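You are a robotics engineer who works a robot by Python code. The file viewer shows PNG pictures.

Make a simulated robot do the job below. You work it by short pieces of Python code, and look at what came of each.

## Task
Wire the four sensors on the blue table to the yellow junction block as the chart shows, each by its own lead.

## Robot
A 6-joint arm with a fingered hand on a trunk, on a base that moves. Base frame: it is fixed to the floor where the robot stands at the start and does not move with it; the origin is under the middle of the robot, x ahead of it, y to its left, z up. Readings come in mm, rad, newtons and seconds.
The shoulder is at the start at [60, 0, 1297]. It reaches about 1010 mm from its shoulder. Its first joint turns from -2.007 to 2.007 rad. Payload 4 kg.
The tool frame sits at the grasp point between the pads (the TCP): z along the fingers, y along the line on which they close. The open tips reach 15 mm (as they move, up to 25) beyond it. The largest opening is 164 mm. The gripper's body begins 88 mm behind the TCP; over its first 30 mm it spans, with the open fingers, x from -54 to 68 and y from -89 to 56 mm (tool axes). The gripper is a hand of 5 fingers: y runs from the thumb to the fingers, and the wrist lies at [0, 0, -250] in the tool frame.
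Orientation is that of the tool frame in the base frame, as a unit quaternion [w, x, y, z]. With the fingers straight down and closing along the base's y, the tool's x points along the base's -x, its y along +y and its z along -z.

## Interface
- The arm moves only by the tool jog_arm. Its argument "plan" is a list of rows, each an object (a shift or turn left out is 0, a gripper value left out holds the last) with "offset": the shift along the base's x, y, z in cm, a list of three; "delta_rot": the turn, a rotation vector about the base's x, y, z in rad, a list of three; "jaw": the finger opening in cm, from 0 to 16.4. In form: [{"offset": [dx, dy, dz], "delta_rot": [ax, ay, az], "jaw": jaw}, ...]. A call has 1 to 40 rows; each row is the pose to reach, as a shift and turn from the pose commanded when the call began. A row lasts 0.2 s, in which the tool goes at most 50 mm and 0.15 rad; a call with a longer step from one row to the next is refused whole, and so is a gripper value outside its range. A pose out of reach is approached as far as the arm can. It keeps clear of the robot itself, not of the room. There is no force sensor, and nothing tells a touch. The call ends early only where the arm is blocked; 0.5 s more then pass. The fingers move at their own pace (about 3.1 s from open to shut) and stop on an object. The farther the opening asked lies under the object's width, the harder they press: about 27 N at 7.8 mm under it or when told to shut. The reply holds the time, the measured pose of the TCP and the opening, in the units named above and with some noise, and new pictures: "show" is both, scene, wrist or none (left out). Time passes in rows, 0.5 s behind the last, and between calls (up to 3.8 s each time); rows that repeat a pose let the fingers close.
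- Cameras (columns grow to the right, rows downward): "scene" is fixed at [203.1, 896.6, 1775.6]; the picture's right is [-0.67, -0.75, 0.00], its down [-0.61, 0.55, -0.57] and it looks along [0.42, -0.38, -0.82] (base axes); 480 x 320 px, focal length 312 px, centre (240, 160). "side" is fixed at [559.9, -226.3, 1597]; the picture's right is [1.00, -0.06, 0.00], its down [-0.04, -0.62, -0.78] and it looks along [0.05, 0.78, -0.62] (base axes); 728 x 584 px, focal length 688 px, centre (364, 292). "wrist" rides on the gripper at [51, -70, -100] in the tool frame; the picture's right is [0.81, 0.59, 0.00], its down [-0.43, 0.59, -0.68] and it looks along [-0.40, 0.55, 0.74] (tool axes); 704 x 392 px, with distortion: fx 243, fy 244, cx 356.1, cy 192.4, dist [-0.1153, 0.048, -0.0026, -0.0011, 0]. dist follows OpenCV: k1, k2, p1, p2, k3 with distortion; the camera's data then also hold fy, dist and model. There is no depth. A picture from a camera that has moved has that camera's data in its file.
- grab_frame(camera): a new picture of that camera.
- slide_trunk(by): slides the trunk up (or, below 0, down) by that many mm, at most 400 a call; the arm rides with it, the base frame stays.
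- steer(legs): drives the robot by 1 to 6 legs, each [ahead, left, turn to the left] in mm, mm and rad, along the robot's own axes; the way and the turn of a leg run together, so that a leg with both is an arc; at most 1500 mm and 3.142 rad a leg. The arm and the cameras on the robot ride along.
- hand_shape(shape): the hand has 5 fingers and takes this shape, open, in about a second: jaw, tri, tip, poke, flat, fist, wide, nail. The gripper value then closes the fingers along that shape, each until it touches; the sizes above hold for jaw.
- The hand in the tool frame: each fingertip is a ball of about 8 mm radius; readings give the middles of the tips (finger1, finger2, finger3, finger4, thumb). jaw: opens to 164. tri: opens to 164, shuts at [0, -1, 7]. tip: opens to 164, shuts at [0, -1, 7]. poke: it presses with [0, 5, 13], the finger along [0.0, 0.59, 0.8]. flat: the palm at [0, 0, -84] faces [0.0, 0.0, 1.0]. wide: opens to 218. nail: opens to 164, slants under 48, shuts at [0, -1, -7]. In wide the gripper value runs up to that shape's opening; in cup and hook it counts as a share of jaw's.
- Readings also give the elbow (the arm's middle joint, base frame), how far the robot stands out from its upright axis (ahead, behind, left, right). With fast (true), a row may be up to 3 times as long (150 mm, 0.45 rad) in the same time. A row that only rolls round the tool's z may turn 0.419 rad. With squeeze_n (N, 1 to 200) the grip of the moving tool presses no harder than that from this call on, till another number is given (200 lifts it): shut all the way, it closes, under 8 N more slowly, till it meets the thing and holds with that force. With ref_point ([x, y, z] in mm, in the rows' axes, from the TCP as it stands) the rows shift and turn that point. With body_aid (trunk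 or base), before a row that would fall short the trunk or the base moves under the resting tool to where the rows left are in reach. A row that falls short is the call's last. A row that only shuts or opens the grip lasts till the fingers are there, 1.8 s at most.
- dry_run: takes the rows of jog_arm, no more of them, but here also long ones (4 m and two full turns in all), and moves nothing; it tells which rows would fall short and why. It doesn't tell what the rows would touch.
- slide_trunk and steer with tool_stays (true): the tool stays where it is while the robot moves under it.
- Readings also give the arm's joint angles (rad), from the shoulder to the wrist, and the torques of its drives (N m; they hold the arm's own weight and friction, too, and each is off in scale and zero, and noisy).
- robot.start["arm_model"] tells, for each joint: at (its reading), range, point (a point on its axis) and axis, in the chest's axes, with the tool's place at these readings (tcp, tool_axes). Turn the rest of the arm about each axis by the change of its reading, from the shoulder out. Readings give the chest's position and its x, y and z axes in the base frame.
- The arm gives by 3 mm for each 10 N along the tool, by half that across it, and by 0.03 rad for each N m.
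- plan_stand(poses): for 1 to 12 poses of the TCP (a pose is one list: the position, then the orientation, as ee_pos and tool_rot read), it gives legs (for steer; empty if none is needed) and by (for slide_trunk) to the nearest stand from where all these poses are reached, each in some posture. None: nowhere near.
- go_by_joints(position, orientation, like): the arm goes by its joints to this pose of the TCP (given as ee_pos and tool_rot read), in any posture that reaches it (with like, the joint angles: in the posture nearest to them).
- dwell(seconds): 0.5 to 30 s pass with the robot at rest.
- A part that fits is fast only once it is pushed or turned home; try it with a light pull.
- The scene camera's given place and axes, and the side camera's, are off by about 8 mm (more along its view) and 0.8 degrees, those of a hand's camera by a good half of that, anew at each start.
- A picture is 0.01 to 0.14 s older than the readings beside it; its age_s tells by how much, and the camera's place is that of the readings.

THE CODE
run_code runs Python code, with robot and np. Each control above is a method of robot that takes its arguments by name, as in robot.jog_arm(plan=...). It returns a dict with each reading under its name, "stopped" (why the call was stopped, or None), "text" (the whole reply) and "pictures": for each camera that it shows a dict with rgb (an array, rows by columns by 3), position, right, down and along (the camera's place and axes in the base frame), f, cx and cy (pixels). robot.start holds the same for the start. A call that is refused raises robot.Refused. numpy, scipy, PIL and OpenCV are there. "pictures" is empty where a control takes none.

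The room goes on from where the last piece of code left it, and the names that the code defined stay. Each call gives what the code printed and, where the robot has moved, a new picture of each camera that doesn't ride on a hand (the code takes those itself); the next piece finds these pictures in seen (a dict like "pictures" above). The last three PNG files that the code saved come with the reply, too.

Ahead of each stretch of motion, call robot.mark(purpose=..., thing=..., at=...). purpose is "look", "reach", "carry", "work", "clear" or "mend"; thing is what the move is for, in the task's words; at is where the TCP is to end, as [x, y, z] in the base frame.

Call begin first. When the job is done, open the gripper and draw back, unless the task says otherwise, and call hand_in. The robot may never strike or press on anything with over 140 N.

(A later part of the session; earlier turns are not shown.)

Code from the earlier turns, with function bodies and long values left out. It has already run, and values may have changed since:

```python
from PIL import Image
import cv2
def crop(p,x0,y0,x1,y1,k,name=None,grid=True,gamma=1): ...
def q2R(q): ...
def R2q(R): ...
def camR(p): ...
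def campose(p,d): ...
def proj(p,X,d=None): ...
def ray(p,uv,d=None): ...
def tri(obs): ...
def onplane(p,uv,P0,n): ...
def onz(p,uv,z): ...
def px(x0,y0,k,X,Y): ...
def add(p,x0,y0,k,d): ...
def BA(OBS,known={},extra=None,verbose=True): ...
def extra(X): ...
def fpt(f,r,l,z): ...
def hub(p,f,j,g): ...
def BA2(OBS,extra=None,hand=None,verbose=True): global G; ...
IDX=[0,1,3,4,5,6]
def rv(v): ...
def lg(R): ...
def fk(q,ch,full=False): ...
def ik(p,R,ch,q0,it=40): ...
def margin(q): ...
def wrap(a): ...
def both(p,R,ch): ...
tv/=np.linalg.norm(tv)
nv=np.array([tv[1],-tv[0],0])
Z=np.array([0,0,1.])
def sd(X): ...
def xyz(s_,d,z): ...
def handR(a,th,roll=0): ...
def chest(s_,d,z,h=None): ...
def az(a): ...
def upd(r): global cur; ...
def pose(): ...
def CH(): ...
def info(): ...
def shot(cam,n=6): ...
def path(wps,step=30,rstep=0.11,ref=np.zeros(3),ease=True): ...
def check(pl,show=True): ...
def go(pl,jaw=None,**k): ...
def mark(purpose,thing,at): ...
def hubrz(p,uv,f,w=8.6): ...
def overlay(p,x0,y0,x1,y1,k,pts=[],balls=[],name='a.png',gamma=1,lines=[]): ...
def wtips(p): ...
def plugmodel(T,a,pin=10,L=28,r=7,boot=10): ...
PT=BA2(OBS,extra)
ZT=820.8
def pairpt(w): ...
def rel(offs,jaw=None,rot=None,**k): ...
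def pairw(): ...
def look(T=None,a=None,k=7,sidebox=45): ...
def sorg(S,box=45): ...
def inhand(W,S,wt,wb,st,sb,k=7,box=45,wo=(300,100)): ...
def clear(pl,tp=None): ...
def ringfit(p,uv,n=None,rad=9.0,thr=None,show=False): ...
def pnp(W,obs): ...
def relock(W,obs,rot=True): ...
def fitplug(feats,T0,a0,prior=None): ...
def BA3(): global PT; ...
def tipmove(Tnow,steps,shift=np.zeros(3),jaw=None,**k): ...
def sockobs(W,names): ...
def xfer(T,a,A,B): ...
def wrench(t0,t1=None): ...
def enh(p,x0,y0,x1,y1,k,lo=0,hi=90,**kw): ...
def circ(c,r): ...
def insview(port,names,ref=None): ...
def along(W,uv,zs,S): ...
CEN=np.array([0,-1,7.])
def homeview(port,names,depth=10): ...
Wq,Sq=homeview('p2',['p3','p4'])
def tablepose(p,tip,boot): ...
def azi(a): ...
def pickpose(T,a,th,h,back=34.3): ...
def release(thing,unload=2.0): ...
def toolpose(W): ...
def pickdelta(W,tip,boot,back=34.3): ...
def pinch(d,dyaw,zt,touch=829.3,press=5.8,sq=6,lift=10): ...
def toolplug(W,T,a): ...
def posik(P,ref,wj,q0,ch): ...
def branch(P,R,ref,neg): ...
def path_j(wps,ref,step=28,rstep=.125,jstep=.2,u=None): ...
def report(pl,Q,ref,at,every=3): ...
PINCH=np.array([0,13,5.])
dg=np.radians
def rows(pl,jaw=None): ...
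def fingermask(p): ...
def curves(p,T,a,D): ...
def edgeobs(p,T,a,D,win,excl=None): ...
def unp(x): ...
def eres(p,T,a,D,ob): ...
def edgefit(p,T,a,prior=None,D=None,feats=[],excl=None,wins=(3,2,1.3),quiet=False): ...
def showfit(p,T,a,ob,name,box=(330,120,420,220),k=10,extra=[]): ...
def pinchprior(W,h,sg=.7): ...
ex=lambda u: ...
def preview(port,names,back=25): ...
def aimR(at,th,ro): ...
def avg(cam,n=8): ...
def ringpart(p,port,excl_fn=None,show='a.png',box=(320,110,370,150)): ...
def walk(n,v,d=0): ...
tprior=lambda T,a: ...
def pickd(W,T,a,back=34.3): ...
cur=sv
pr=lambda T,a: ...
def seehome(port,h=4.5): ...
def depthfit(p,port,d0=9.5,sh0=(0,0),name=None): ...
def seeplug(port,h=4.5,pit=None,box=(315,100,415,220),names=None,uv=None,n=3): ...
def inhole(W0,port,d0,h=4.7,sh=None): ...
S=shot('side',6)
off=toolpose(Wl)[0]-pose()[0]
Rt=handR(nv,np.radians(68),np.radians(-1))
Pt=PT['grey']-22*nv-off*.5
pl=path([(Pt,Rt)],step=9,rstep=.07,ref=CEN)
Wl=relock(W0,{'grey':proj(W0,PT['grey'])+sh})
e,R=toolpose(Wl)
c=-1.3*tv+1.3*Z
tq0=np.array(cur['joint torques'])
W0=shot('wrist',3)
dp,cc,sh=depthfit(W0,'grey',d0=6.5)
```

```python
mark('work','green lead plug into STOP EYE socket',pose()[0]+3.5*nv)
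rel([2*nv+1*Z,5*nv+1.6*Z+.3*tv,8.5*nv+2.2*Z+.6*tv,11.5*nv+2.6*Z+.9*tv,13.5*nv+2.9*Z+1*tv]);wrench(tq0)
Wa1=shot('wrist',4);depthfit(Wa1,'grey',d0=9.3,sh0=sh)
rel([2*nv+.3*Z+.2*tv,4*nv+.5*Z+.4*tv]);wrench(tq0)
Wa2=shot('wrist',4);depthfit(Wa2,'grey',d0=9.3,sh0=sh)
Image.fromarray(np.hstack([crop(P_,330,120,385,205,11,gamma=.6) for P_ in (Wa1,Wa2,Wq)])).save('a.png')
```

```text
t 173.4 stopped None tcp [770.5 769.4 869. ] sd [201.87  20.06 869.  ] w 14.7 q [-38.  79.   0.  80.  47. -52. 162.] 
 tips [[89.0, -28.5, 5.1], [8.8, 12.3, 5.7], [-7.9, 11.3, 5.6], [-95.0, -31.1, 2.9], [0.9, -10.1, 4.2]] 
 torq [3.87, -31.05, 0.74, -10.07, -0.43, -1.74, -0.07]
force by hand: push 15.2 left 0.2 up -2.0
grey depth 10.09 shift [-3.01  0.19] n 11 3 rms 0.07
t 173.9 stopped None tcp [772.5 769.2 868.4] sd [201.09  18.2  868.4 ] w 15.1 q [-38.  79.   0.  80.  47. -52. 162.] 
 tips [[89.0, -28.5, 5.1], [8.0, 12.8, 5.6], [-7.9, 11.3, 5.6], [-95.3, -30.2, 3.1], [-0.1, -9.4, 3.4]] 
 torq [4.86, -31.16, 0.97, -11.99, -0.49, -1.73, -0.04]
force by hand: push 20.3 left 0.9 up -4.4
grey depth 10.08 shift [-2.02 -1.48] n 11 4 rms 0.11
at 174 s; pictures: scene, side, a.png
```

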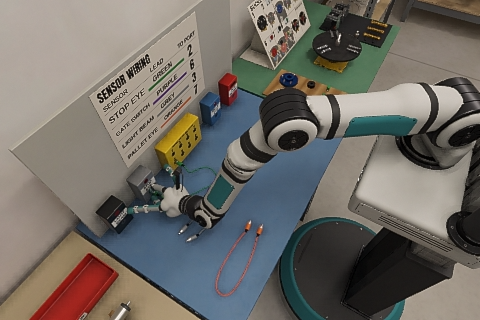

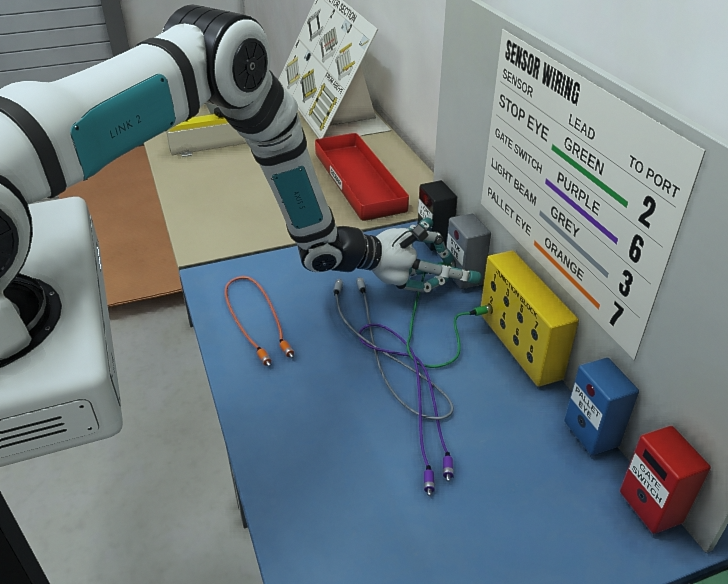

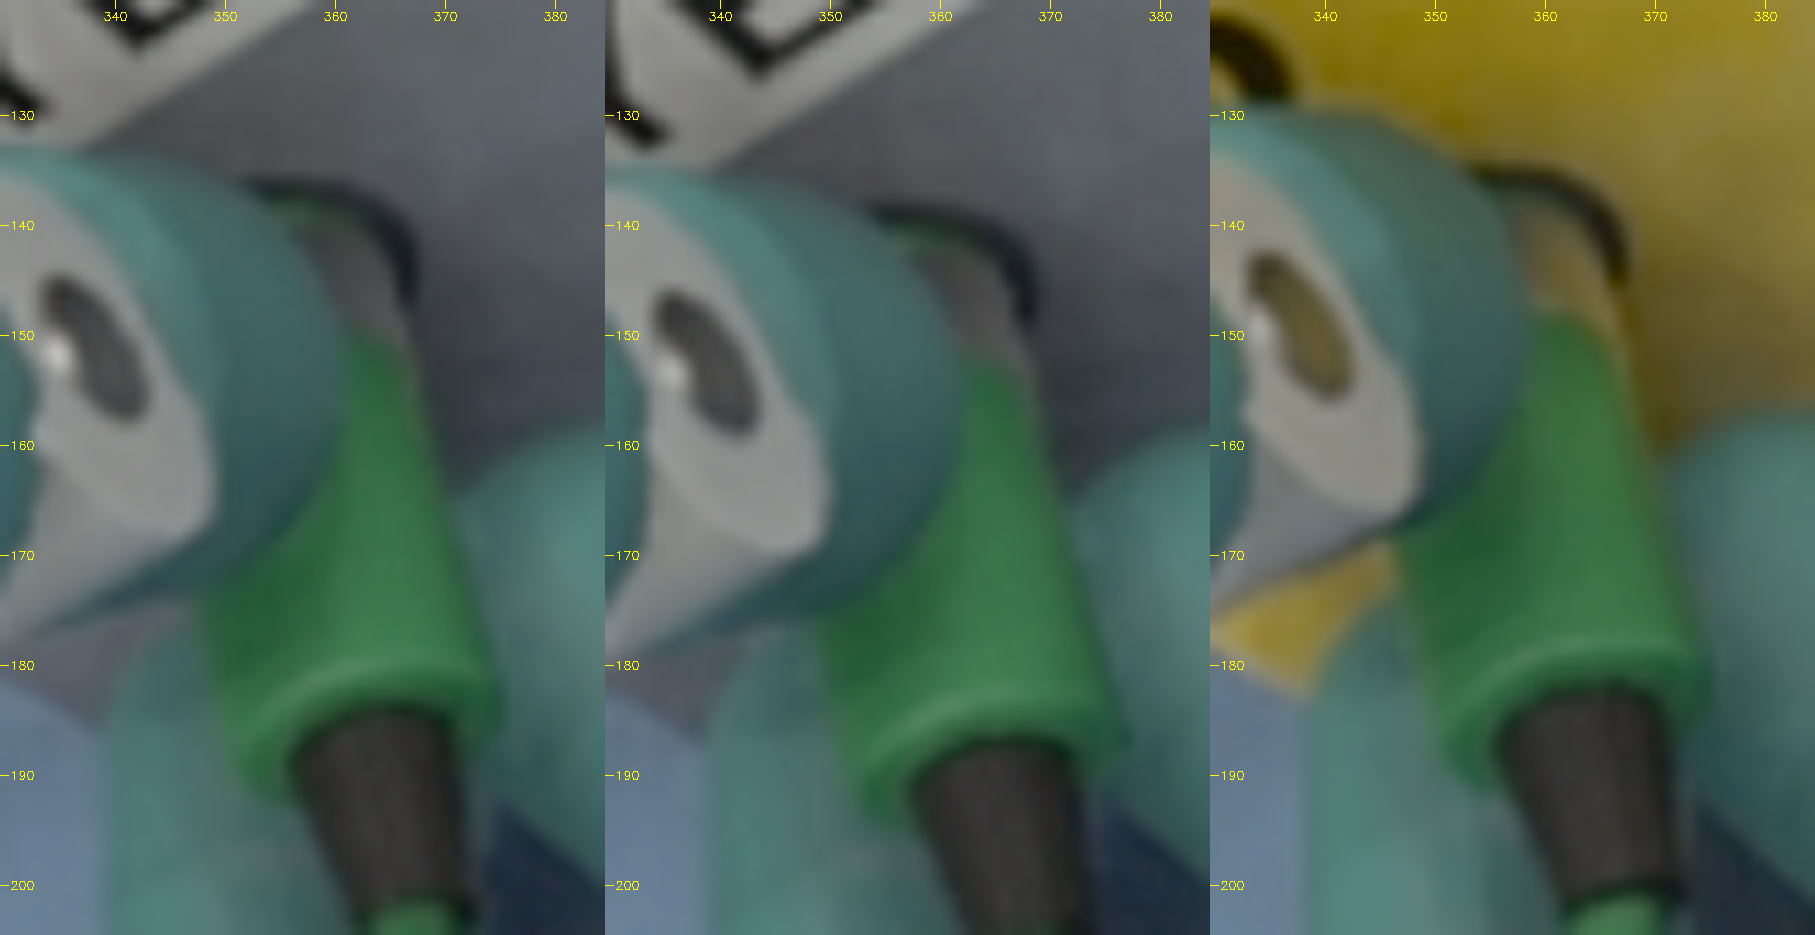

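```python
def pullcheck(port,back,down,side,sh,want=-4.5):
    rel([-back*x*nv-down*x*Z-side*x*tv for x in(.35,.75,1)]);F=wrench(tq0)@nv
    ex_=np.clip((F-want)*.5,0,4)
    if ex_>.6: rel([-ex_*.6*nv,-ex_*nv]);F=wrench(tq0)@nv
    Wp_=shot('wrist',3);dp,cc,sh=depthfit(Wp_,port,d0=9.7,sh0=sh);return F,dp,Wp_
F,dp,Wp_=pullcheck('grey',14,2.4,1.2,(-2,-1))
crop(Wp_,330,115,385,205,11,name='a.png',gamma=.6);
```

```text
t 174.8 stopped None tcp [771.5 768.1 868. ] sd [200.33  19.48 868.  ] w 14.1 q [-38.  79.   0.  81.  47. -53. 163.] 
 tips [[89.0, -28.5, 5.1], [8.8, 11.4, 5.5], [-7.9, 11.3, 5.6], [-94.6, -31.5, 2.7], [0.4, -9.4, 3.9]] 
 torq [-1.0, -22.2, 0.84, -3.1, 0.37, -0.07, -0.05]
force by hand: push -3.0 left -1.8 up -2.2
t 175.3 stopped None tcp [770.8 768.3 868.3] sd [200.73  20.09 868.3 ] w 13.8 q [-38.  79.   0.  81.  47. -53. 163.] 
 tips [[89.0, -28.5, 5.1], [8.8, 11.4, 5.5], [-8.3, 10.1, 6.0], [-94.6, -31.5, 2.7], [0.4, -9.4, 3.9]] 
 torq [-2.72, -21.47, 0.93, -2.57, 0.28, 0.28, -0.09]
force by hand: push -6.1 left -0.8 up -2.1
grey depth 10.16 shift [-1.61 -1.33] n 11 3 rms 0.05
at 175 s; pictures: scene, side, a.png
```

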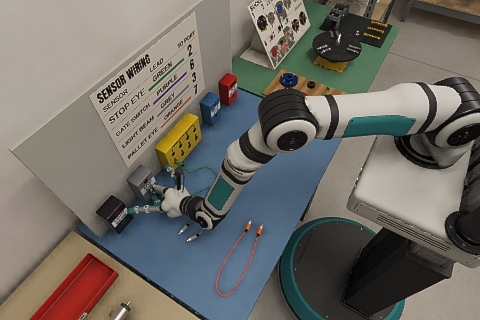

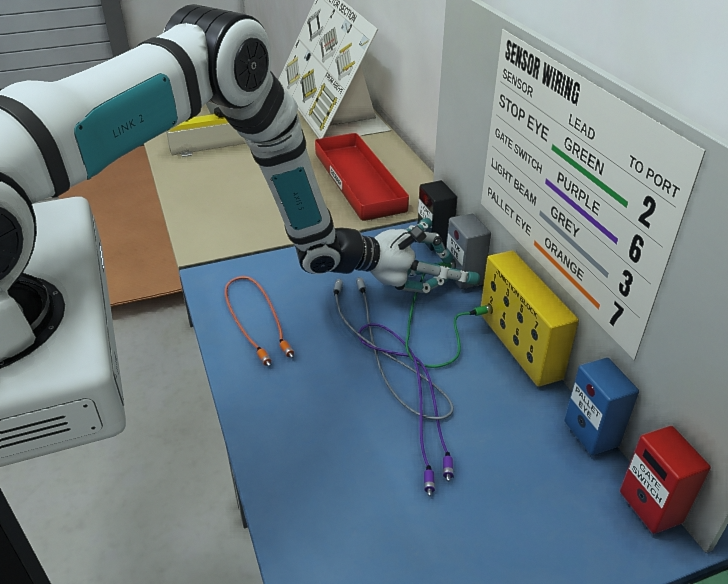

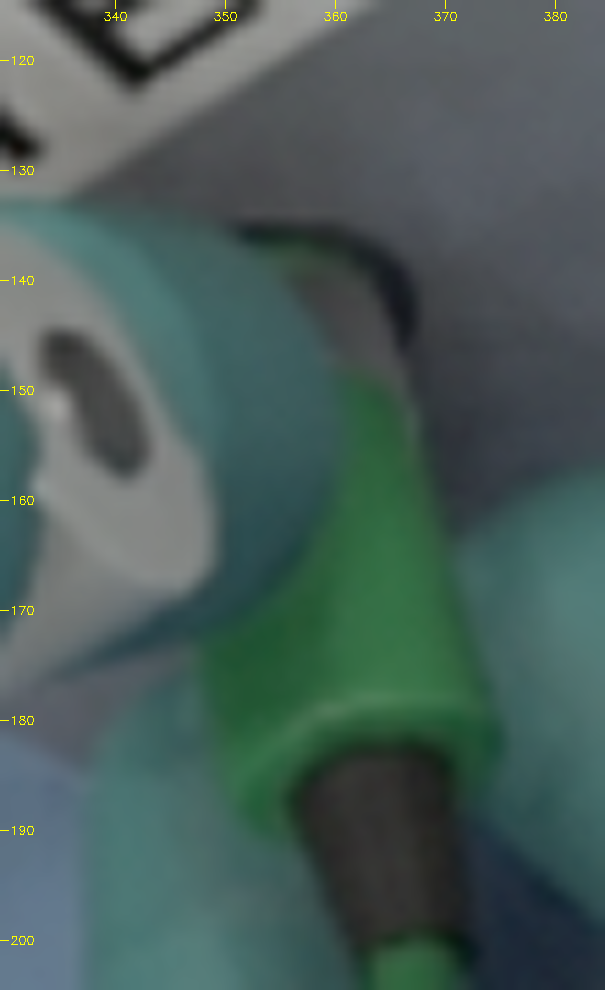

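```python
def topview(p,s0=330,s1=-380,d0=-10,d1=480,k=2.0,z=None):
    z=ZT+3 if z is None else z
    ss=np.arange(s0,s1,-1/k);dd=np.arange(d0,d1,1/k);A,B=np.meshgrid(ss,dd)
    O=xyz(0,0,z);X=O+A.reshape(-1,1)*tv-B.reshape(-1,1)*nv;U=proj(p,X).astype(np.float32)
    im=cv2.remap(p['rgb'],U[:,0].reshape(A.shape),U[:,1].reshape(A.shape),cv2.INTER_CUBIC);im=np.ascontiguousarray(im)
    for s_ in range(int(s1//50+1)*50,int(s0),50): x=int((s0-s_)*k);cv2.line(im,(x,0),(x,10),(255,255,0));cv2.putText(im,str(s_),(x-14,24),0,.45,(255,255,0))
    for d_ in range(0,int(d1),50): y=int((d_-d0)*k);cv2.line(im,(0,y),(10,y),(255,255,0));cv2.putText(im,str(d_),(12,y+5),0,.45,(255,255,0))
    return im
S=shot('side',12);Image.fromarray(topview(S)).save('a.png')
crop(S,345,310,465,430,9,name='b.png');crop(S,410,440,470,505,16,name='c.png');
```

```text
at 175 s; pictures: a.png, b.png, c.png
```

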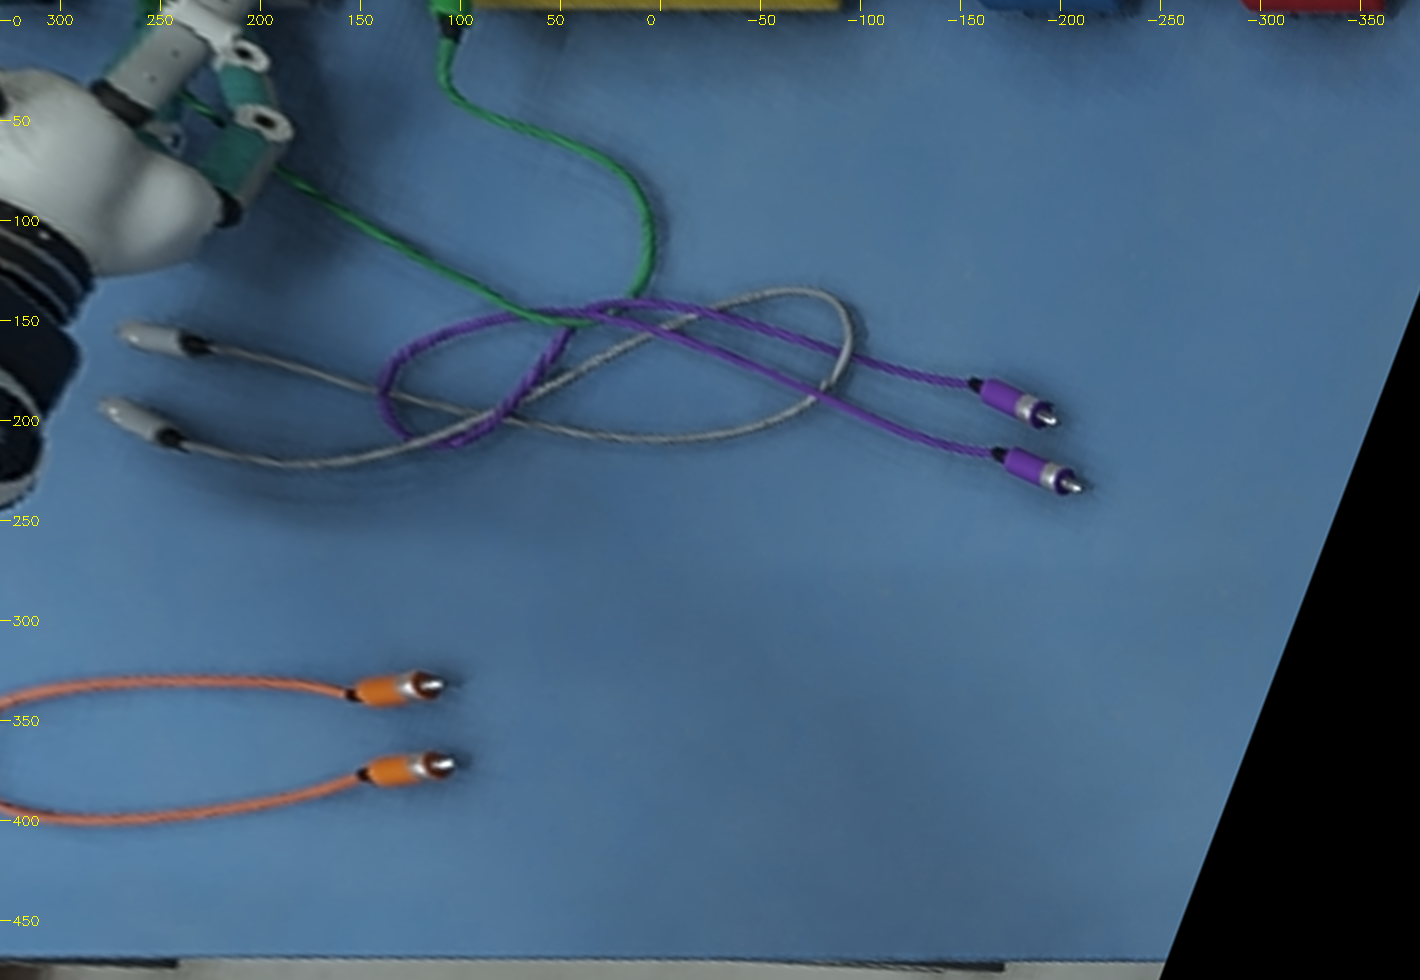

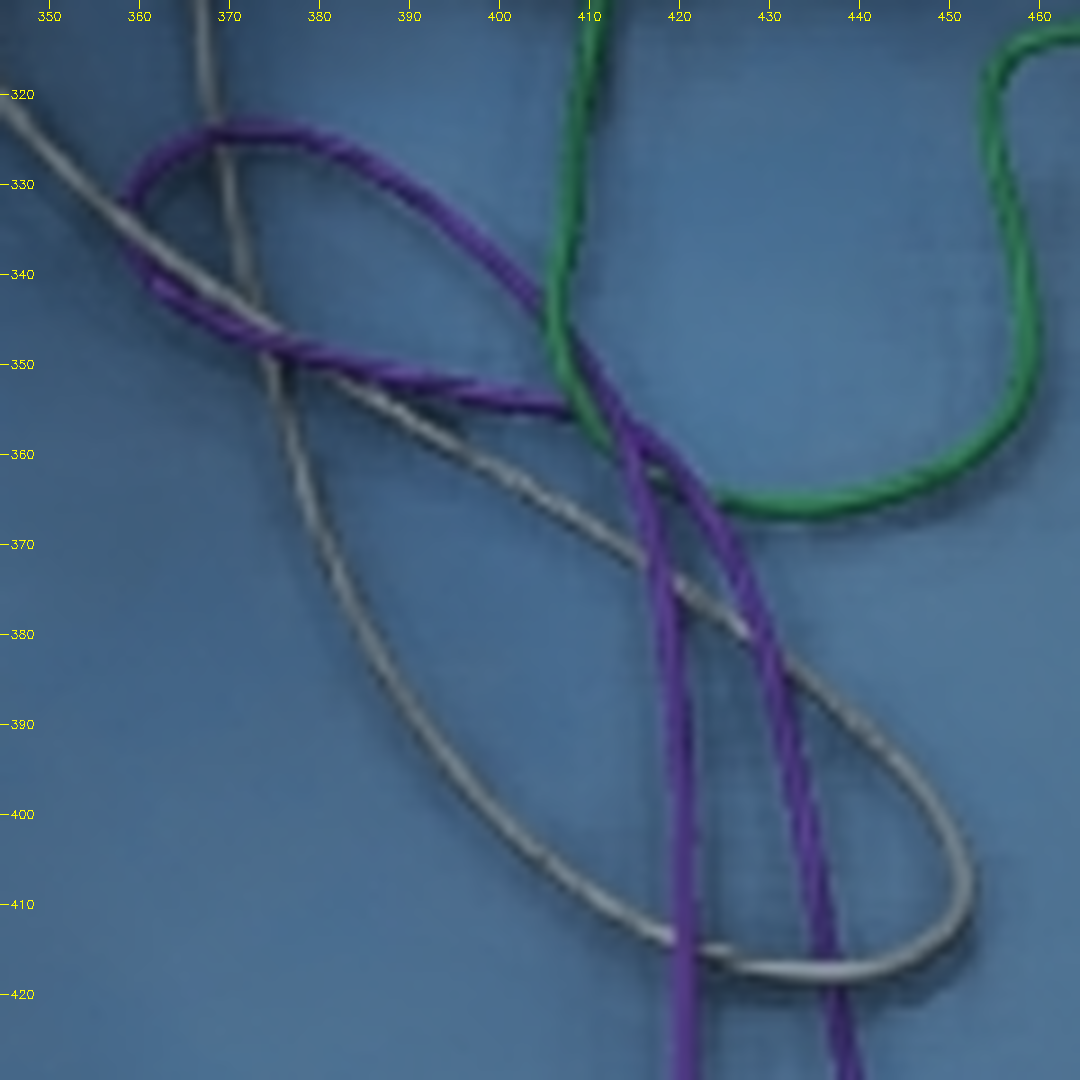

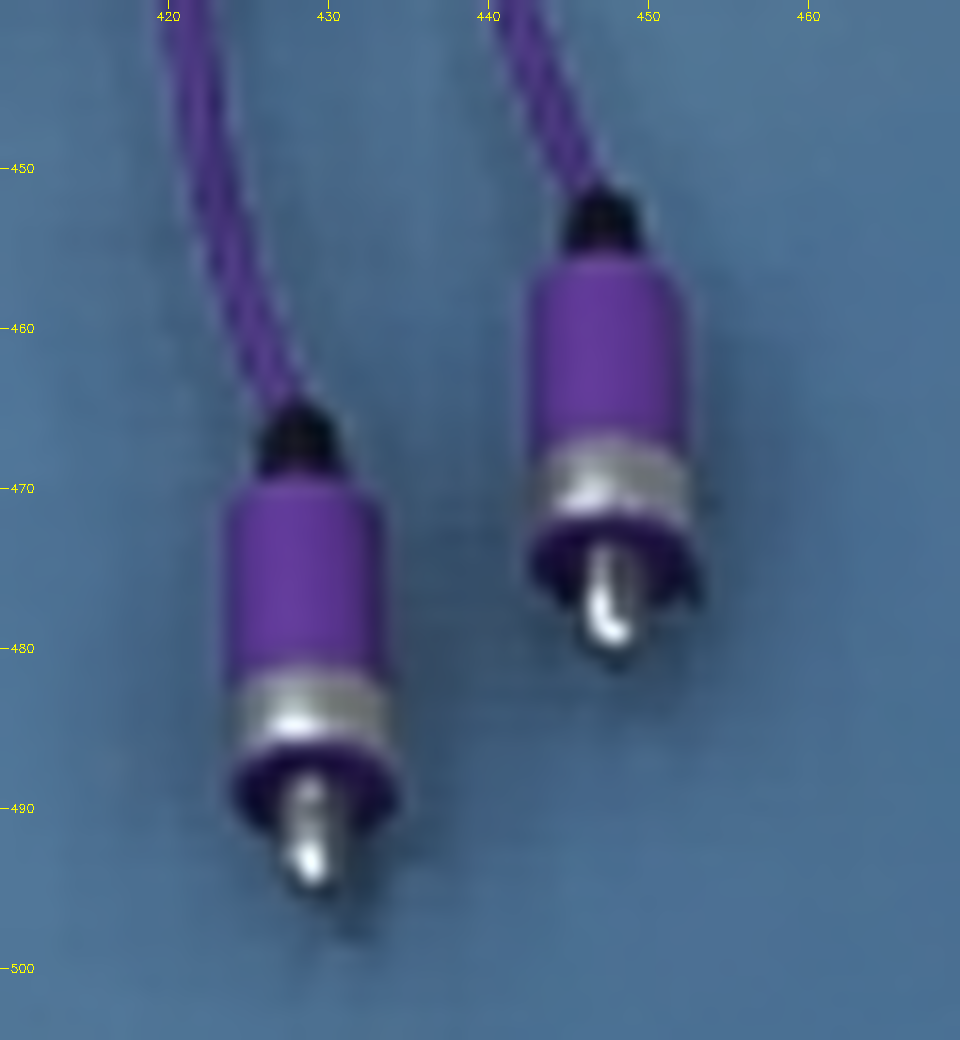

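```python
TP2,aP2=tablepose(S,np.array([447.8,480.3]),np.array([447.0,452.3]))
TP1,aP1=tablepose(S,np.array([429.1,495.2]),np.array([428.1,465.8]))
def loc(X,T,a): o=X-T;return np.round([o@a,o@np.cross(Z,a)],1)
print('P1 tip/boot in P2 frame',loc(TP1,TP2,aP2),loc(TP1-48*aP1,TP2,aP2))
for uv,z in [((426.3,463),5.5),((424.3,458),4),((422.8,451),2.5),((421.8,442),2),((421,430),3),((420.5,415),6)]: print('P1 cable',loc(onz(S,np.array(uv),ZT+z),TP2,aP2))
for uv,z in [((445.3,449),5.5),((443.5,445),4),((441.8,440),2.5),((439,428),2),((437.3,417),2)]: print('P2 cable',loc(onz(S,np.array(uv),ZT+z),TP2,aP2))
def fingergeo(w,th):
    r=(w+16)/2;out=[]
    for (rr,zz) in [(r,6.5),(r+14,-10.5),(r*.55+41,-38)]:
        dy=.809*(rr-r);dz=zz-6.5;out.append([round(-dy*np.cos(th)+dz*np.sin(th),1),round(.588*rr,1),round(-dy*np.sin(th)-dz*np.cos(th),1)])
    return out
for th in (44,50): print(th,fingergeo(42,np.radians(th)),fingergeo(36,np.radians(th)))
```

```text
tip [-201.36  203.03  827.8 ] len 47.0 az rel -114.9
tip [-213.65  236.41  827.8 ] len 47.4 az rel -113.3
P1 tip/boot in P2 frame [ 25.2 -25.1] [-22.8 -26.4]
P1 cable [-28.2 -28.8]
P1 cable [-37.7 -31.5]
P1 cable [-51.  -33.5]
P1 cable [-67.4 -35. ]
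P1 cable [-88.5 -36.3]
P1 cable [-114.5  -37.4]
P2 cable [-54.3  -2.1]
P2 cable [-62.5  -4.4]
P2 cable [-72.6  -6.5]
P2 cable [-95.  -10.2]
P2 cable [-115.9  -12.4]
44 [[np.float64(0.0), 17.1, np.float64(-0.0)], [np.float64(-20.0), 25.3, np.float64(4.4)], [np.float64(-47.2), 33.5, np.float64(16.3)]] [[np.float64(0.0), 15.3, np.float64(-0.0)], [np.float64(-20.0), 23.5, np.float64(4.4)], [np.float64(-48.0), 32.5, np.float64(15.5)]]
50 [[np.float64(0.0), 17.1, np.float64(-0.0)], [np.float64(-20.3), 25.3, np.float64(2.3)], [np.float64(-48.6), 33.5, np.float64(11.3)]] [[np.float64(0.0), 15.3, np.float64(-0.0)], [np.float64(-20.3), 23.5, np.float64(2.3)], [np.float64(-49.3), 32.5, np.float64(10.4)]]
at 175 s; pictures: none, as the robot has not moved
```

```python
def bb(P,R,ref):
    b=both(P-R@ref,R,CH());return [np.degrees(q[IDX]).round().astype(int).tolist() for q in b] if b else None
P,R=pickpose(TP2,aP2,50,14);print('pick P2',bb(P,R,pairpt(42)))
P,R=pickpose(TP1,aP1,50,14);print('pick P1',bb(P,R,pairpt(42)))
for port in('p6','red','p3','black','p7','blue'):
    for ro in(-15,-8,0,8,15):
        print(port,ro,bb(PT[port]-35*nv+4.5*Z,handR(nv,np.radians(50),np.radians(ro)),PINCH),'tri',bb(PT[port]-20*nv,handR(nv,np.radians(68),np.radians(ro)),CEN))
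```

```text
pick P2 [[-13, 73, 80, -40, 70, -23], [-13, 73, 80, 140, -70, 157]]
pick P1 [[-12, 69, 89, -43, 65, -20], [-12, 69, 89, 137, -65, 160]]
p6 -15 [[-19, 64, 101, -140, 40, -31], [-19, 64, 101, 40, -40, 149]] tri [[-18, 75, 99, -155, 63, -19], [-18, 75, 99, 25, -63, 161]]
p6 -8 [[-16, 63, 103, -150, 38, -19], [-16, 63, 103, 30, -38, 161]] tri [[-16, 74, 100, -159, 63, -11], [-16, 74, 100, 21, -63, 169]]
p6 0 [[-13, 62, 104, -163, 37, -5], [-13, 62, 104, 17, -37, 175]] tri [[-15, 74, 101, -165, 63, -2], [-15, 74, 101, 15, -63, 178]]
p6 8 [[-11, 62, 105, -175, 38, 9], [-11, 62, 105, 5, -38, -171]] tri [[-13, 74, 101, -170, 63, 8], [-13, 74, 101, 10, -63, -172]]
p6 15 [[-8, 63, 105, 175, 40, 21], [-8, 63, 105, -5, -40, -159]] tri [[-11, 74, 101, -174, 64, 16], [-11, 74, 101, 6, -64, -164]]
red -15 [[19, 64, 101, 171, 37, -16], [19, 64, 101, -9, -37, 164]] tri [[23, 75, 97, 162, 61, -13], [23, 75, 97, -18, -61, 167]]
red -8 [[22, 64, 101, 160, 35, -3], [22, 64, 101, -20, -35, 177]] tri [[25, 75, 96, 157, 60, -5], [25, 75, 96, -23, -60, 175]]
red 0 [[24, 64, 99, 147, 35, 12], [24, 64, 99, -33, -35, -168]] tri [[26, 75, 95, 152, 59, 5], [26, 75, 95, -28, -59, -175]]
red 8 [[27, 65, 97, 134, 36, 27], [27, 65, 97, -46, -36, -153]] tri [[28, 75, 94, 147, 59, 15], [28, 75, 94, -33, -59, -165]]
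red 15 [[29, 66, 94, 124, 39, 40], [29, 66, 94, -56, -39, -140]] tri [[29, 76, 93, 142, 60, 23], [29, 76, 93, -38, -60, -157]]
p3 -15 [[-23, 58, 103, -131, 37, -38], [-23, 58, 103, 49, -37, 142]] tri [[-23, 68, 103, -149, 60, -22], [-23, 68, 103, 31, -60, 158]]
p3 -8 [[-21, 57, 105, -141, 35, -25], [-21, 57, 105, 39, -35, 155]] tri [[-22, 67, 104, -153, 60, -13], [-22, 67, 104, 27, -60, 167]]
p3 0 [[-18, 56, 107, -154, 34, -10], [-18, 56, 107, 26, -34, 170]] tri [[-20, 67, 105, -158, 60, -3], [-20, 67, 105, 22, -60, 177]]
p3 8 [[-16, 56, 108, -167, 34, 6], [-16, 56, 108, 13, -34, -174]] tri [[-18, 67, 105, -164, 61, 6], [-18, 67, 105, 16, -61, -174]]
p3 15 [[-13, 56, 108, -179, 36, 19], [-13, 56, 108, 1, -36, -161]] tri [[-17, 67, 106, -168, 62, 15], [-17, 67, 106, 12, -62, -165]]
black -15 [[-48, 86, 47, -75, 45, -83], [-48, 86, 47, 105, -45, 97]] tri [[-49, 92, 49, -103, 52, -57], [-49, 92, 49, 77, -52, 123]]
black -8 [[-47, 82, 55, -80, 39, -72], [-47, 82, 55, 100, -39, 108]] tri [[-49, 90, 52, -107, 50, -47], [-49, 90, 52, 73, -50, 133]]
black 0 [[-45, 79, 61, -90, 33, -57], [-45, 79, 61, 90, -33, 123]] tri [[-48, 89, 56, -113, 49, -35], [-48, 89, 56, 67, -49, 145]]
black 8 [[-44, 77, 66, -103, 29, -39], [-44, 77, 66, 77, -29, 141]] tri [[-47, 87, 59, -119, 47, -22], [-47, 87, 59, 61, -47, 158]]
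black 15 [[-43, 76, 70, -118, 27, -20], [-43, 76, 70, 62, -27, 160]] tri [[-46, 87, 62, -124, 47, -12], [-46, 87, 62, 56, -47, 168]]
p7 -15 [[-14, 56, 108, -146, 38, -31], [-14, 56, 108, 34, -38, 149]] tri [[-12, 67, 107, -161, 63, -18], [-12, 67, 107, 19, -63, 162]]
p7 -8 [[-11, 55, 109, -156, 36, -18], [-11, 55, 109, 24, -36, 162]] tri [[-11, 66, 108, -165, 62, -10], [-11, 66, 108, 15, -62, 170]]
p7 0 [[-8, 55, 110, -169, 35, -4], [-8, 55, 110, 11, -35, 176]] tri [[-9, 66, 108, -170, 62, -1], [-9, 66, 108, 10, -62, 179]]
p7 8 [[-5, 55, 111, 178, 36, 11], [-5, 55, 111, -2, -36, -169]] tri [[-7, 66, 108, -176, 63, 8], [-7, 66, 108, 4, -63, -172]]
p7 15 [[-3, 55, 111, 168, 38, 23], [-3, 55, 111, -12, -38, -157]] tri [[-6, 66, 108, 180, 64, 16], [-6, 66, 108, 0, -64, -164]]
blue -15 [[3, 63, 106, -169, 41, -22], [3, 63, 106, 11, -41, 158]] tri [[6, 74, 102, 180, 65, -16], [6, 74, 102, 0, -65, 164]]
blue -8 [[6, 62, 106, -179, 39, -11], [6, 62, 106, 1, -39, 169]] tri [[8, 74, 102, 175, 64, -8], [8, 74, 102, -5, -64, 172]]
blue 0 [[9, 62, 106, 169, 38, 3], [9, 62, 106, -11, -38, -177]] tri [[10, 74, 102, 170, 64, 1], [10, 74, 102, -10, -64, -179]]
blue 8 [[12, 62, 105, 157, 39, 17], [12, 62, 105, -23, -39, -163]] tri [[12, 74, 102, 165, 64, 10], [12, 74, 102, -15, -64, -170]]
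blue 15 [[15, 63, 104, 147, 40, 28], [15, 63, 104, -33, -40, -152]] tri [[13, 74, 101, 160, 64, 18], [13, 74, 101, -20, -64, -162]]
at 175 s; pictures: none, as the robot has not moved
```

```python
def handsph(w):
    r=(w+16)/2;out=[]
    def seg(A,B,rad,n,tag):
        for t in np.linspace(0,1,n): out.append((np.array(A)*(1-t)+np.array(B)*t,rad,tag))
    for an,tag in((54,'f2'),(126,'f3'),(-90,'th')):
        u=np.array([np.cos(np.radians(an)),np.sin(np.radians(an)),0]);J=[u*r+Z*6.5,u*(r+14)-Z*10.5,u*(r*.55+41)-Z*38,u*43-Z*82]
        seg(J[0],J[1],9,3,tag);seg(J[1],J[2],9.5,4,tag);seg(J[2],J[3],11,4,tag)
    for an,tag in((-18,'f1'),(198,'f4')):
        u=np.array([np.cos(np.radians(an)),np.sin(np.radians(an)),0]);seg(u*118-Z*11,u*43-Z*82,9.5,9,tag)
    out.append((np.array([0,0,-110.]),55,'palm'));out.append((np.array([51,-70,-100.]),25,'cam'))
    for z in(-160,-205,-250): out.append((np.array([0,0,z*1.]),45,'wrist'))
    return np.array([o[0] for o in out]),np.array([o[1] for o in out]),np.array([o[2] for o in out])
PLUGGED=['p2','grey']
def sdm(X): O=xyz(0,0,0);return np.c_[(X-O)@tv,-(X-O)@nv,X[:,2]]
def clr(pl,w=42,skip=(),rowsel=None,show=True):
    best={}
    for i,(p,R) in enumerate(pl):
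        if rowsel is not None and i not in rowsel: continue
        C,rad,tag=handsph(w[i] if hasattr(w,'__len__') else w);X=sdm(p+C@R.T);D={}
        D['table']=X[:,2]-ZT;D['panel']=X[:,1]+50
        def box(s0,s1,top): return np.linalg.norm(np.c_[np.maximum(np.maximum(s0-X[:,0],X[:,0]-s1),0),np.maximum(X[:,1]+2.3,0),np.maximum(X[:,2]-top,0)],axis=1)
        D['block']=box(-93.5,93.5,950)
        for n in('grey','black','blue','red'): s_=sd(PT[n])[0];D[n]=box(s_-33,s_+33,941)
        for n in PLUGGED:
            if n in skip: continue
            o=sd(PT[n]);D['plug_'+n]=np.linalg.norm(np.c_[X[:,0]-o[0],np.maximum(X[:,1]-o[1]-32,0),X[:,2]-o[2]],axis=1)-7
        for k,v in D.items():
            v=v-rad;j=v.argmin()
            if k not in best or v[j]<best[k][0]: best[k]=(round(float(v[j]),1),i,str(tag[j]))
    if show: print('clear:',{k:v for k,v in best.items() if v[0]<25})
    return best
print(np.degrees(cur['joint angles']).round())
p0,R0=pose();C0=p0+R0@CEN
P,R=pickpose(TP2,aP2,50,14);qe=branch(P,R,pairpt(42),True);ref=pairpt(42)
q0=np.array(cur['joint angles']);P0=p0+R0@ref
wps=[(P0-20*nv+34*Z,q0[4:]+dg([0,3,0])),(xyz(165,115,935),dg([62,-45,158])),(xyz(0,175,945),dg([105,-52,156])),(P+38*Z-12*aP2,qe[4:]+dg([-5,3,0])),(P,qe[4:])]
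pl,Q=path_j(wps,ref);report(pl,Q,ref,np.array([0,-.64,.77]));clr(pl,skip=['grey']);
```

```text
[-38.  79.   0.  81.  47. -53. 163.]
0 [201.  25. 850.] az 1.0 pitch 18.0 wrist [202. 254. 968.] q [-38.  78.  82.  47. -53. 163.]
3 [193.  73. 907.] az 1.0 pitch 11.0 wrist [ 194.  286. 1051.] q [-40.  63.  98.  50. -48. 162.]
6 [143. 125. 938.] az -12.0 pitch 4.0 wrist [ 186.  315. 1106.] q [-42.  53. 108.  68. -45. 157.]
9 [ 69. 152. 943.] az -33.0 pitch 1.0 wrist [ 169.  310. 1121.] q [-40.  51. 110.  88. -48. 156.]
12 [  0. 175. 945.] az -54.0 pitch -1.0 wrist [ 143.  284. 1129.] q [-35.  50. 110. 105. -52. 156.]
15 [-70. 182. 933.] az -76.0 pitch -1.0 wrist [ 102.  232. 1117.] q [-28.  53. 105. 118. -57. 156.]
18 [-135.  181.  903.] az -97.0 pitch -1.0 wrist [  45.  164. 1086.] q [-19.  61.  94. 129. -63. 157.]
21 [-167.  187.  849.] az -114.0 pitch -0.0 wrist [  -1.  114. 1032.] q [-13.  71.  81. 139. -69. 157.]
22 [-168.  188.  843.] az -115.0 pitch -0.0 wrist [  -3.  111. 1026.] q [-13.  73.  80. 140. -70. 157.]
rows 23 margin 8.9
tips min d [ 7. 22. 21.  9. 15.] min z [884. 853. 854. 888. 870.]
clear: {'table': (13.1, 0, 'f3'), 'block': (11.1, 0, 'f1'), 'grey': (-1.1, 0, 'th'), 'black': (12.5, 0, 'f4')}
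at 175 s; pictures: none, as the robot has not moved
```

```python
def letgo(thing,un=2.5,up=1.5,w=40):
    mark('clear',thing,pose()[0]-nv*8+Z*4)
    rel([un*nv+up*Z,(un-1)*nv+up*Z,(un-4.5)*nv+(up+.3)*Z,(un-8)*nv+(up+1.5)*Z],jaw=[16,25,33,w],squeeze_n=1)
    t=np.array(cur['fingertips']);ok=(t[1,0]-t[2,0])/2>14.5 and t[4,1]<-22;print('let go',ok);return ok
if letgo('green lead plug'):
    Wx=shot('wrist',2);depthfit(Wx,'grey',d0=9.4,sh0=(-1.5,-1))
    p0,R0=pose();P0=p0+R0@ref;q0=np.array(cur['joint angles'])
    wps[0]=(P0-13*nv+40*Z,q0[4:]+dg([0,3,0]))
    pl,Q=path_j(wps,ref);clr(pl,skip=['grey'])
    mark('reach','purple lead plug',pl[-1][0])
    go(pl,jaw=42,squeeze_n=12)
    W,S=look(TP2,aP2)
```

```text
t 176.5 stopped None tcp [764.  765.7 867.6] sd [200.22  27.36 867.6 ] w 39.7 q [-39.  78.   0.  82.  47. -53. 164.] 
 tips [[111.8, -37.4, -10.9], [16.6, 23.7, 5.3], [-15.9, 22.0, 7.6], [-112.2, -35.9, -10.1], [0.6, -27.0, 6.6]] 
 torq [-0.92, -27.04, 0.95, -6.29, -0.21, -1.06, -0.11]
let go True
grey depth 9.84 shift [-0.7  -0.78] n 13 15 rms 0.08
clear: {'table': (13.3, 0, 'f3'), 'block': (16.9, 0, 'f1'), 'grey': (4.5, 0, 'th'), 'black': (17.8, 0, 'f4')}
t 181.5 stopped None tcp [714.9 357.5 868.5] sd [-175.93  193.33  868.5 ] w 41.6 q [-13.  72.   0.  80. 140. -70. 157.] 
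 tips [[111.8, -37.4, -10.9], [17.0, 24.2, 6.8], [-17.0, 23.3, 6.3], [-112.7, -35.7, -11.6], [-0.2, -28.6, 7.5]] 
 torq [-1.42, -27.5, 0.81, -5.75, -0.5, -0.94, -0.05]
 miss [-1.81  0.61  3.05] [-0.43 -0.13 -0.07]
at 182 s; pictures: scene, side, a.png, b.png
```

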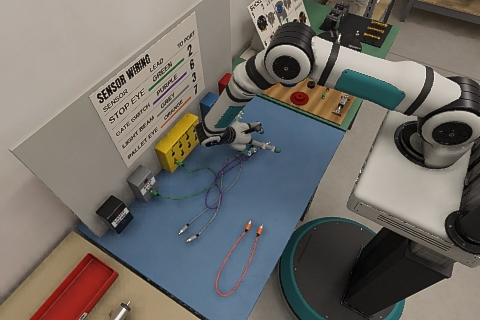

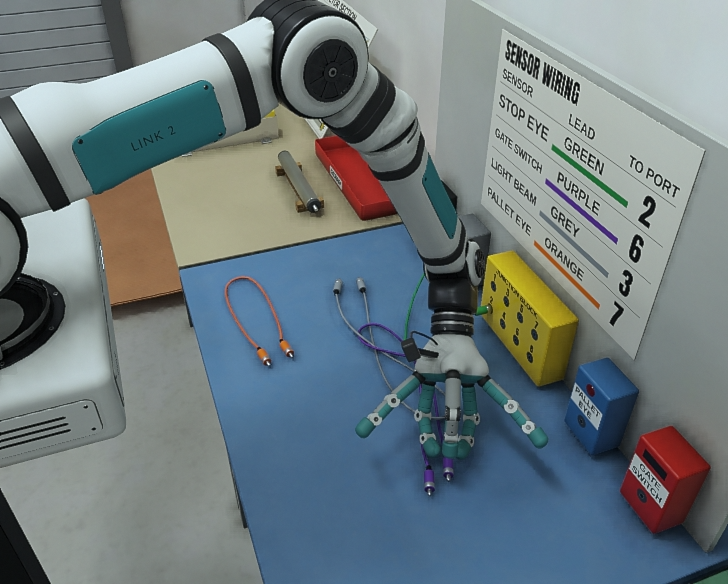

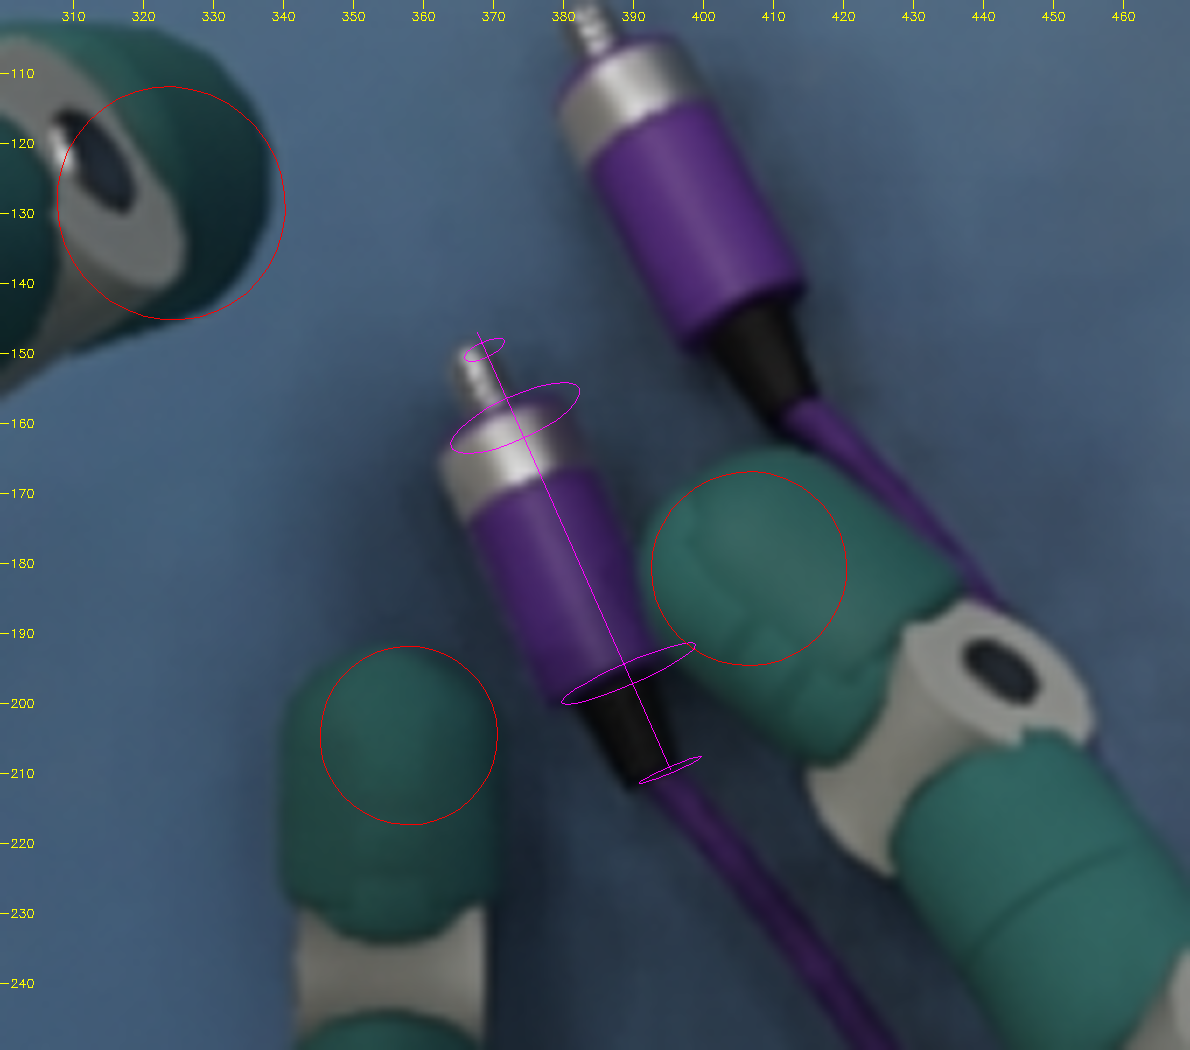

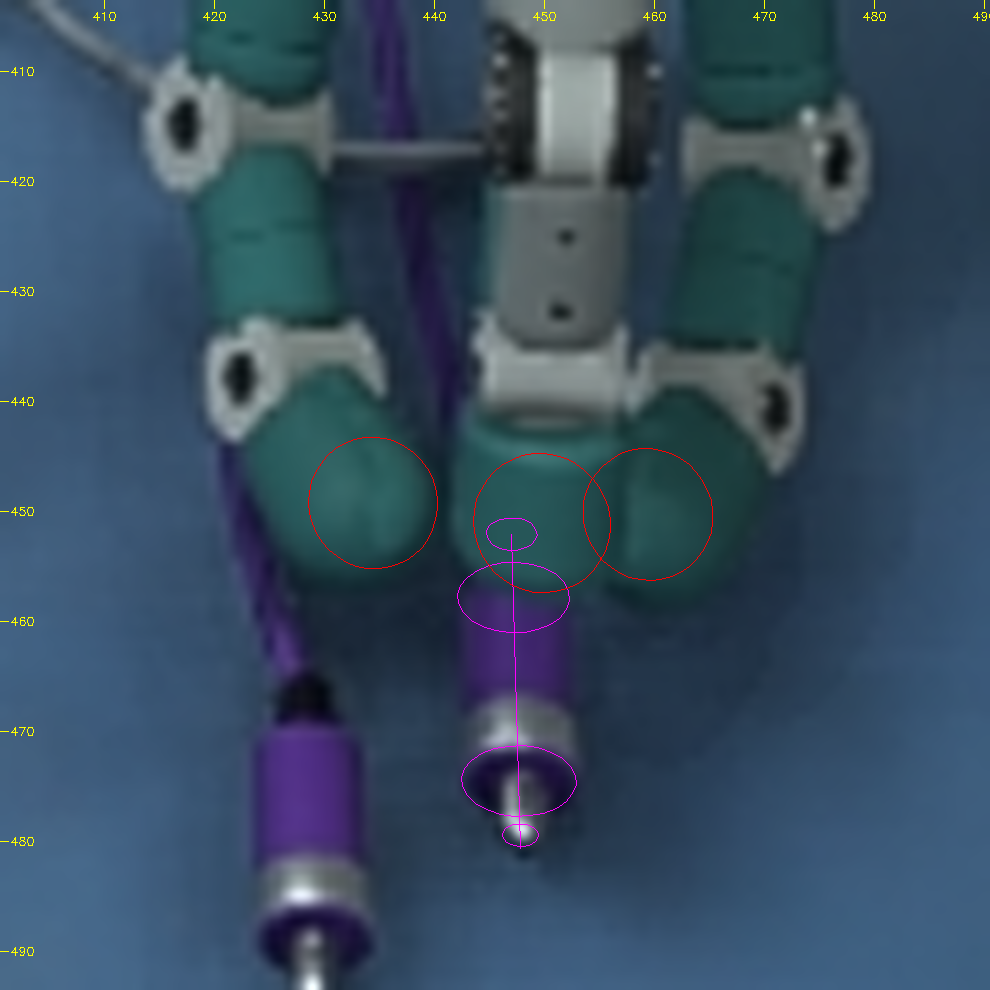

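```python
T,a=tablepose(W,np.array([365.8,148.6]),np.array([393,211.3]))
T,a,ob=edgefit(W,T,a,prior=tprior);Tf,af,_=edgefit(W,T,a,prior=lambda T,a:np.array([a[2]/.003]))
showfit(W,T,a,ob,'c.png',box=(340,130,430,220),k=8)
d,dyaw,zt=pickd(W,T,a)
def pinch2(d,dyaw,zt,press=6.3,sq=12,touch=829.3):
    h=zt-touch;w=Z*dyaw;e,R=pose();C=e+R@pairpt(42)
    dz=[h*.45,h-1.5,h+1.6,h+3.4,h+4.8,h+press-.6,h+press];jw=[42,42,37,31,26,21,16]
    tipmove(C,[(d-Z*z_,w) for z_ in dz],jaw=jw,squeeze_n=sq)
    for i in range(4):
        upd(robot.dwell(seconds=0.6));t=np.array(cur['fingertips'])
        if t[0,0]>109 and t[4,1]<-14.5 and t[1,1]>11 and t[2,1]>11: break
    info();print('pair',sd(pairw()))
def tablecheck(T,a):
    W1=shot('wrist',3);S1=shot('side',3)
    T1,a1,ob=edgefit(W1,T+4.5*a,a,prior=tprior,wins=(6,3,2,1.3));toolplug(W1,T1,a1);print('pic-reading',toolpose(W1)[0]-pose()[0])
    showfit(W1,T1,a1,ob,'a.png',box=(330,120,430,220),k=9)
    u,v=proj(S1,T1-22*a1).astype(int);overlay(S1,max(u-30,0),max(v-30,0),u+30,v+30,14,lines=plugmodel(T1,a1),name='b.png',gamma=.7)
    return W1,T1,a1
mark('reach','purple lead plug',pose()[0]+d-Z*(zt-823))
pinch2(d,dyaw,zt)
W1,T1,a1=tablecheck(T,a)
```

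```text
tip [-201.69  201.28  827.8 ] len 48.2 az rel -115.1
fit: tip [-201.93  201.14  827.64] yaw -114.7 pitch -0.1 n 56 rms 0.14 sig [0.19 0.07 0.11] [0.32 0.18]
fit: tip [-201.55  201.41  828.81] yaw -114.8 pitch -0.0 n 56 rms 0.1 sig [0.25 0.15 0.56] [0.3  0.17]
shift along 0.0 left 2.8 yaw 0.3 pair z 847.0 847.6
t 189.1 stopped None tcp [717.2 355.6 844.9] sd [-178.42  191.68  844.9 ] w 22.0 q [-13.  76.   0.  77. 139. -69. 157.] 
 tips [[97.2, -31.4, 2.1], [12.4, 9.0, 3.6], [-11.8, 8.8, 4.7], [-88.6, -29.2, 5.2], [0.8, -7.4, -0.2]] 
 torq [-0.92, -27.04, 0.78, -5.85, -0.46, -1.01, -0.12]
t 191.5 stopped None tcp [717.2 355.6 844.9] sd [-178.42  191.68  844.9 ] w 22.0 q [-13.  76.   0.  77. 139. -69. 157.] 
 tips [[97.2, -31.4, 2.1], [12.4, 9.0, 3.6], [-11.8, 8.8, 4.7], [-88.6, -29.2, 5.2], [0.8, -7.4, -0.2]] 
 torq [-0.87, -27.02, 0.79, -5.8, -0.48, -1.08, -0.09]
pair [-176.05  190.91  835.4 ]
fit: tip [-206.4   203.83  827.62] yaw -114.7 pitch 0.0 n 33 rms 0.35 sig [0.21 0.09 0.1 ] [0.35 0.17]
tip in tool [-0.52 -7.44 34.63] theta 50.3 yaw 0.2 pinch behind tip 33.9 pair above axis 6.9 lat 0.9
pic-reading [ 0.05  0.91 -0.9 ]
at 192 s; pictures: scene, side, c.png, a.png, b.png
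```

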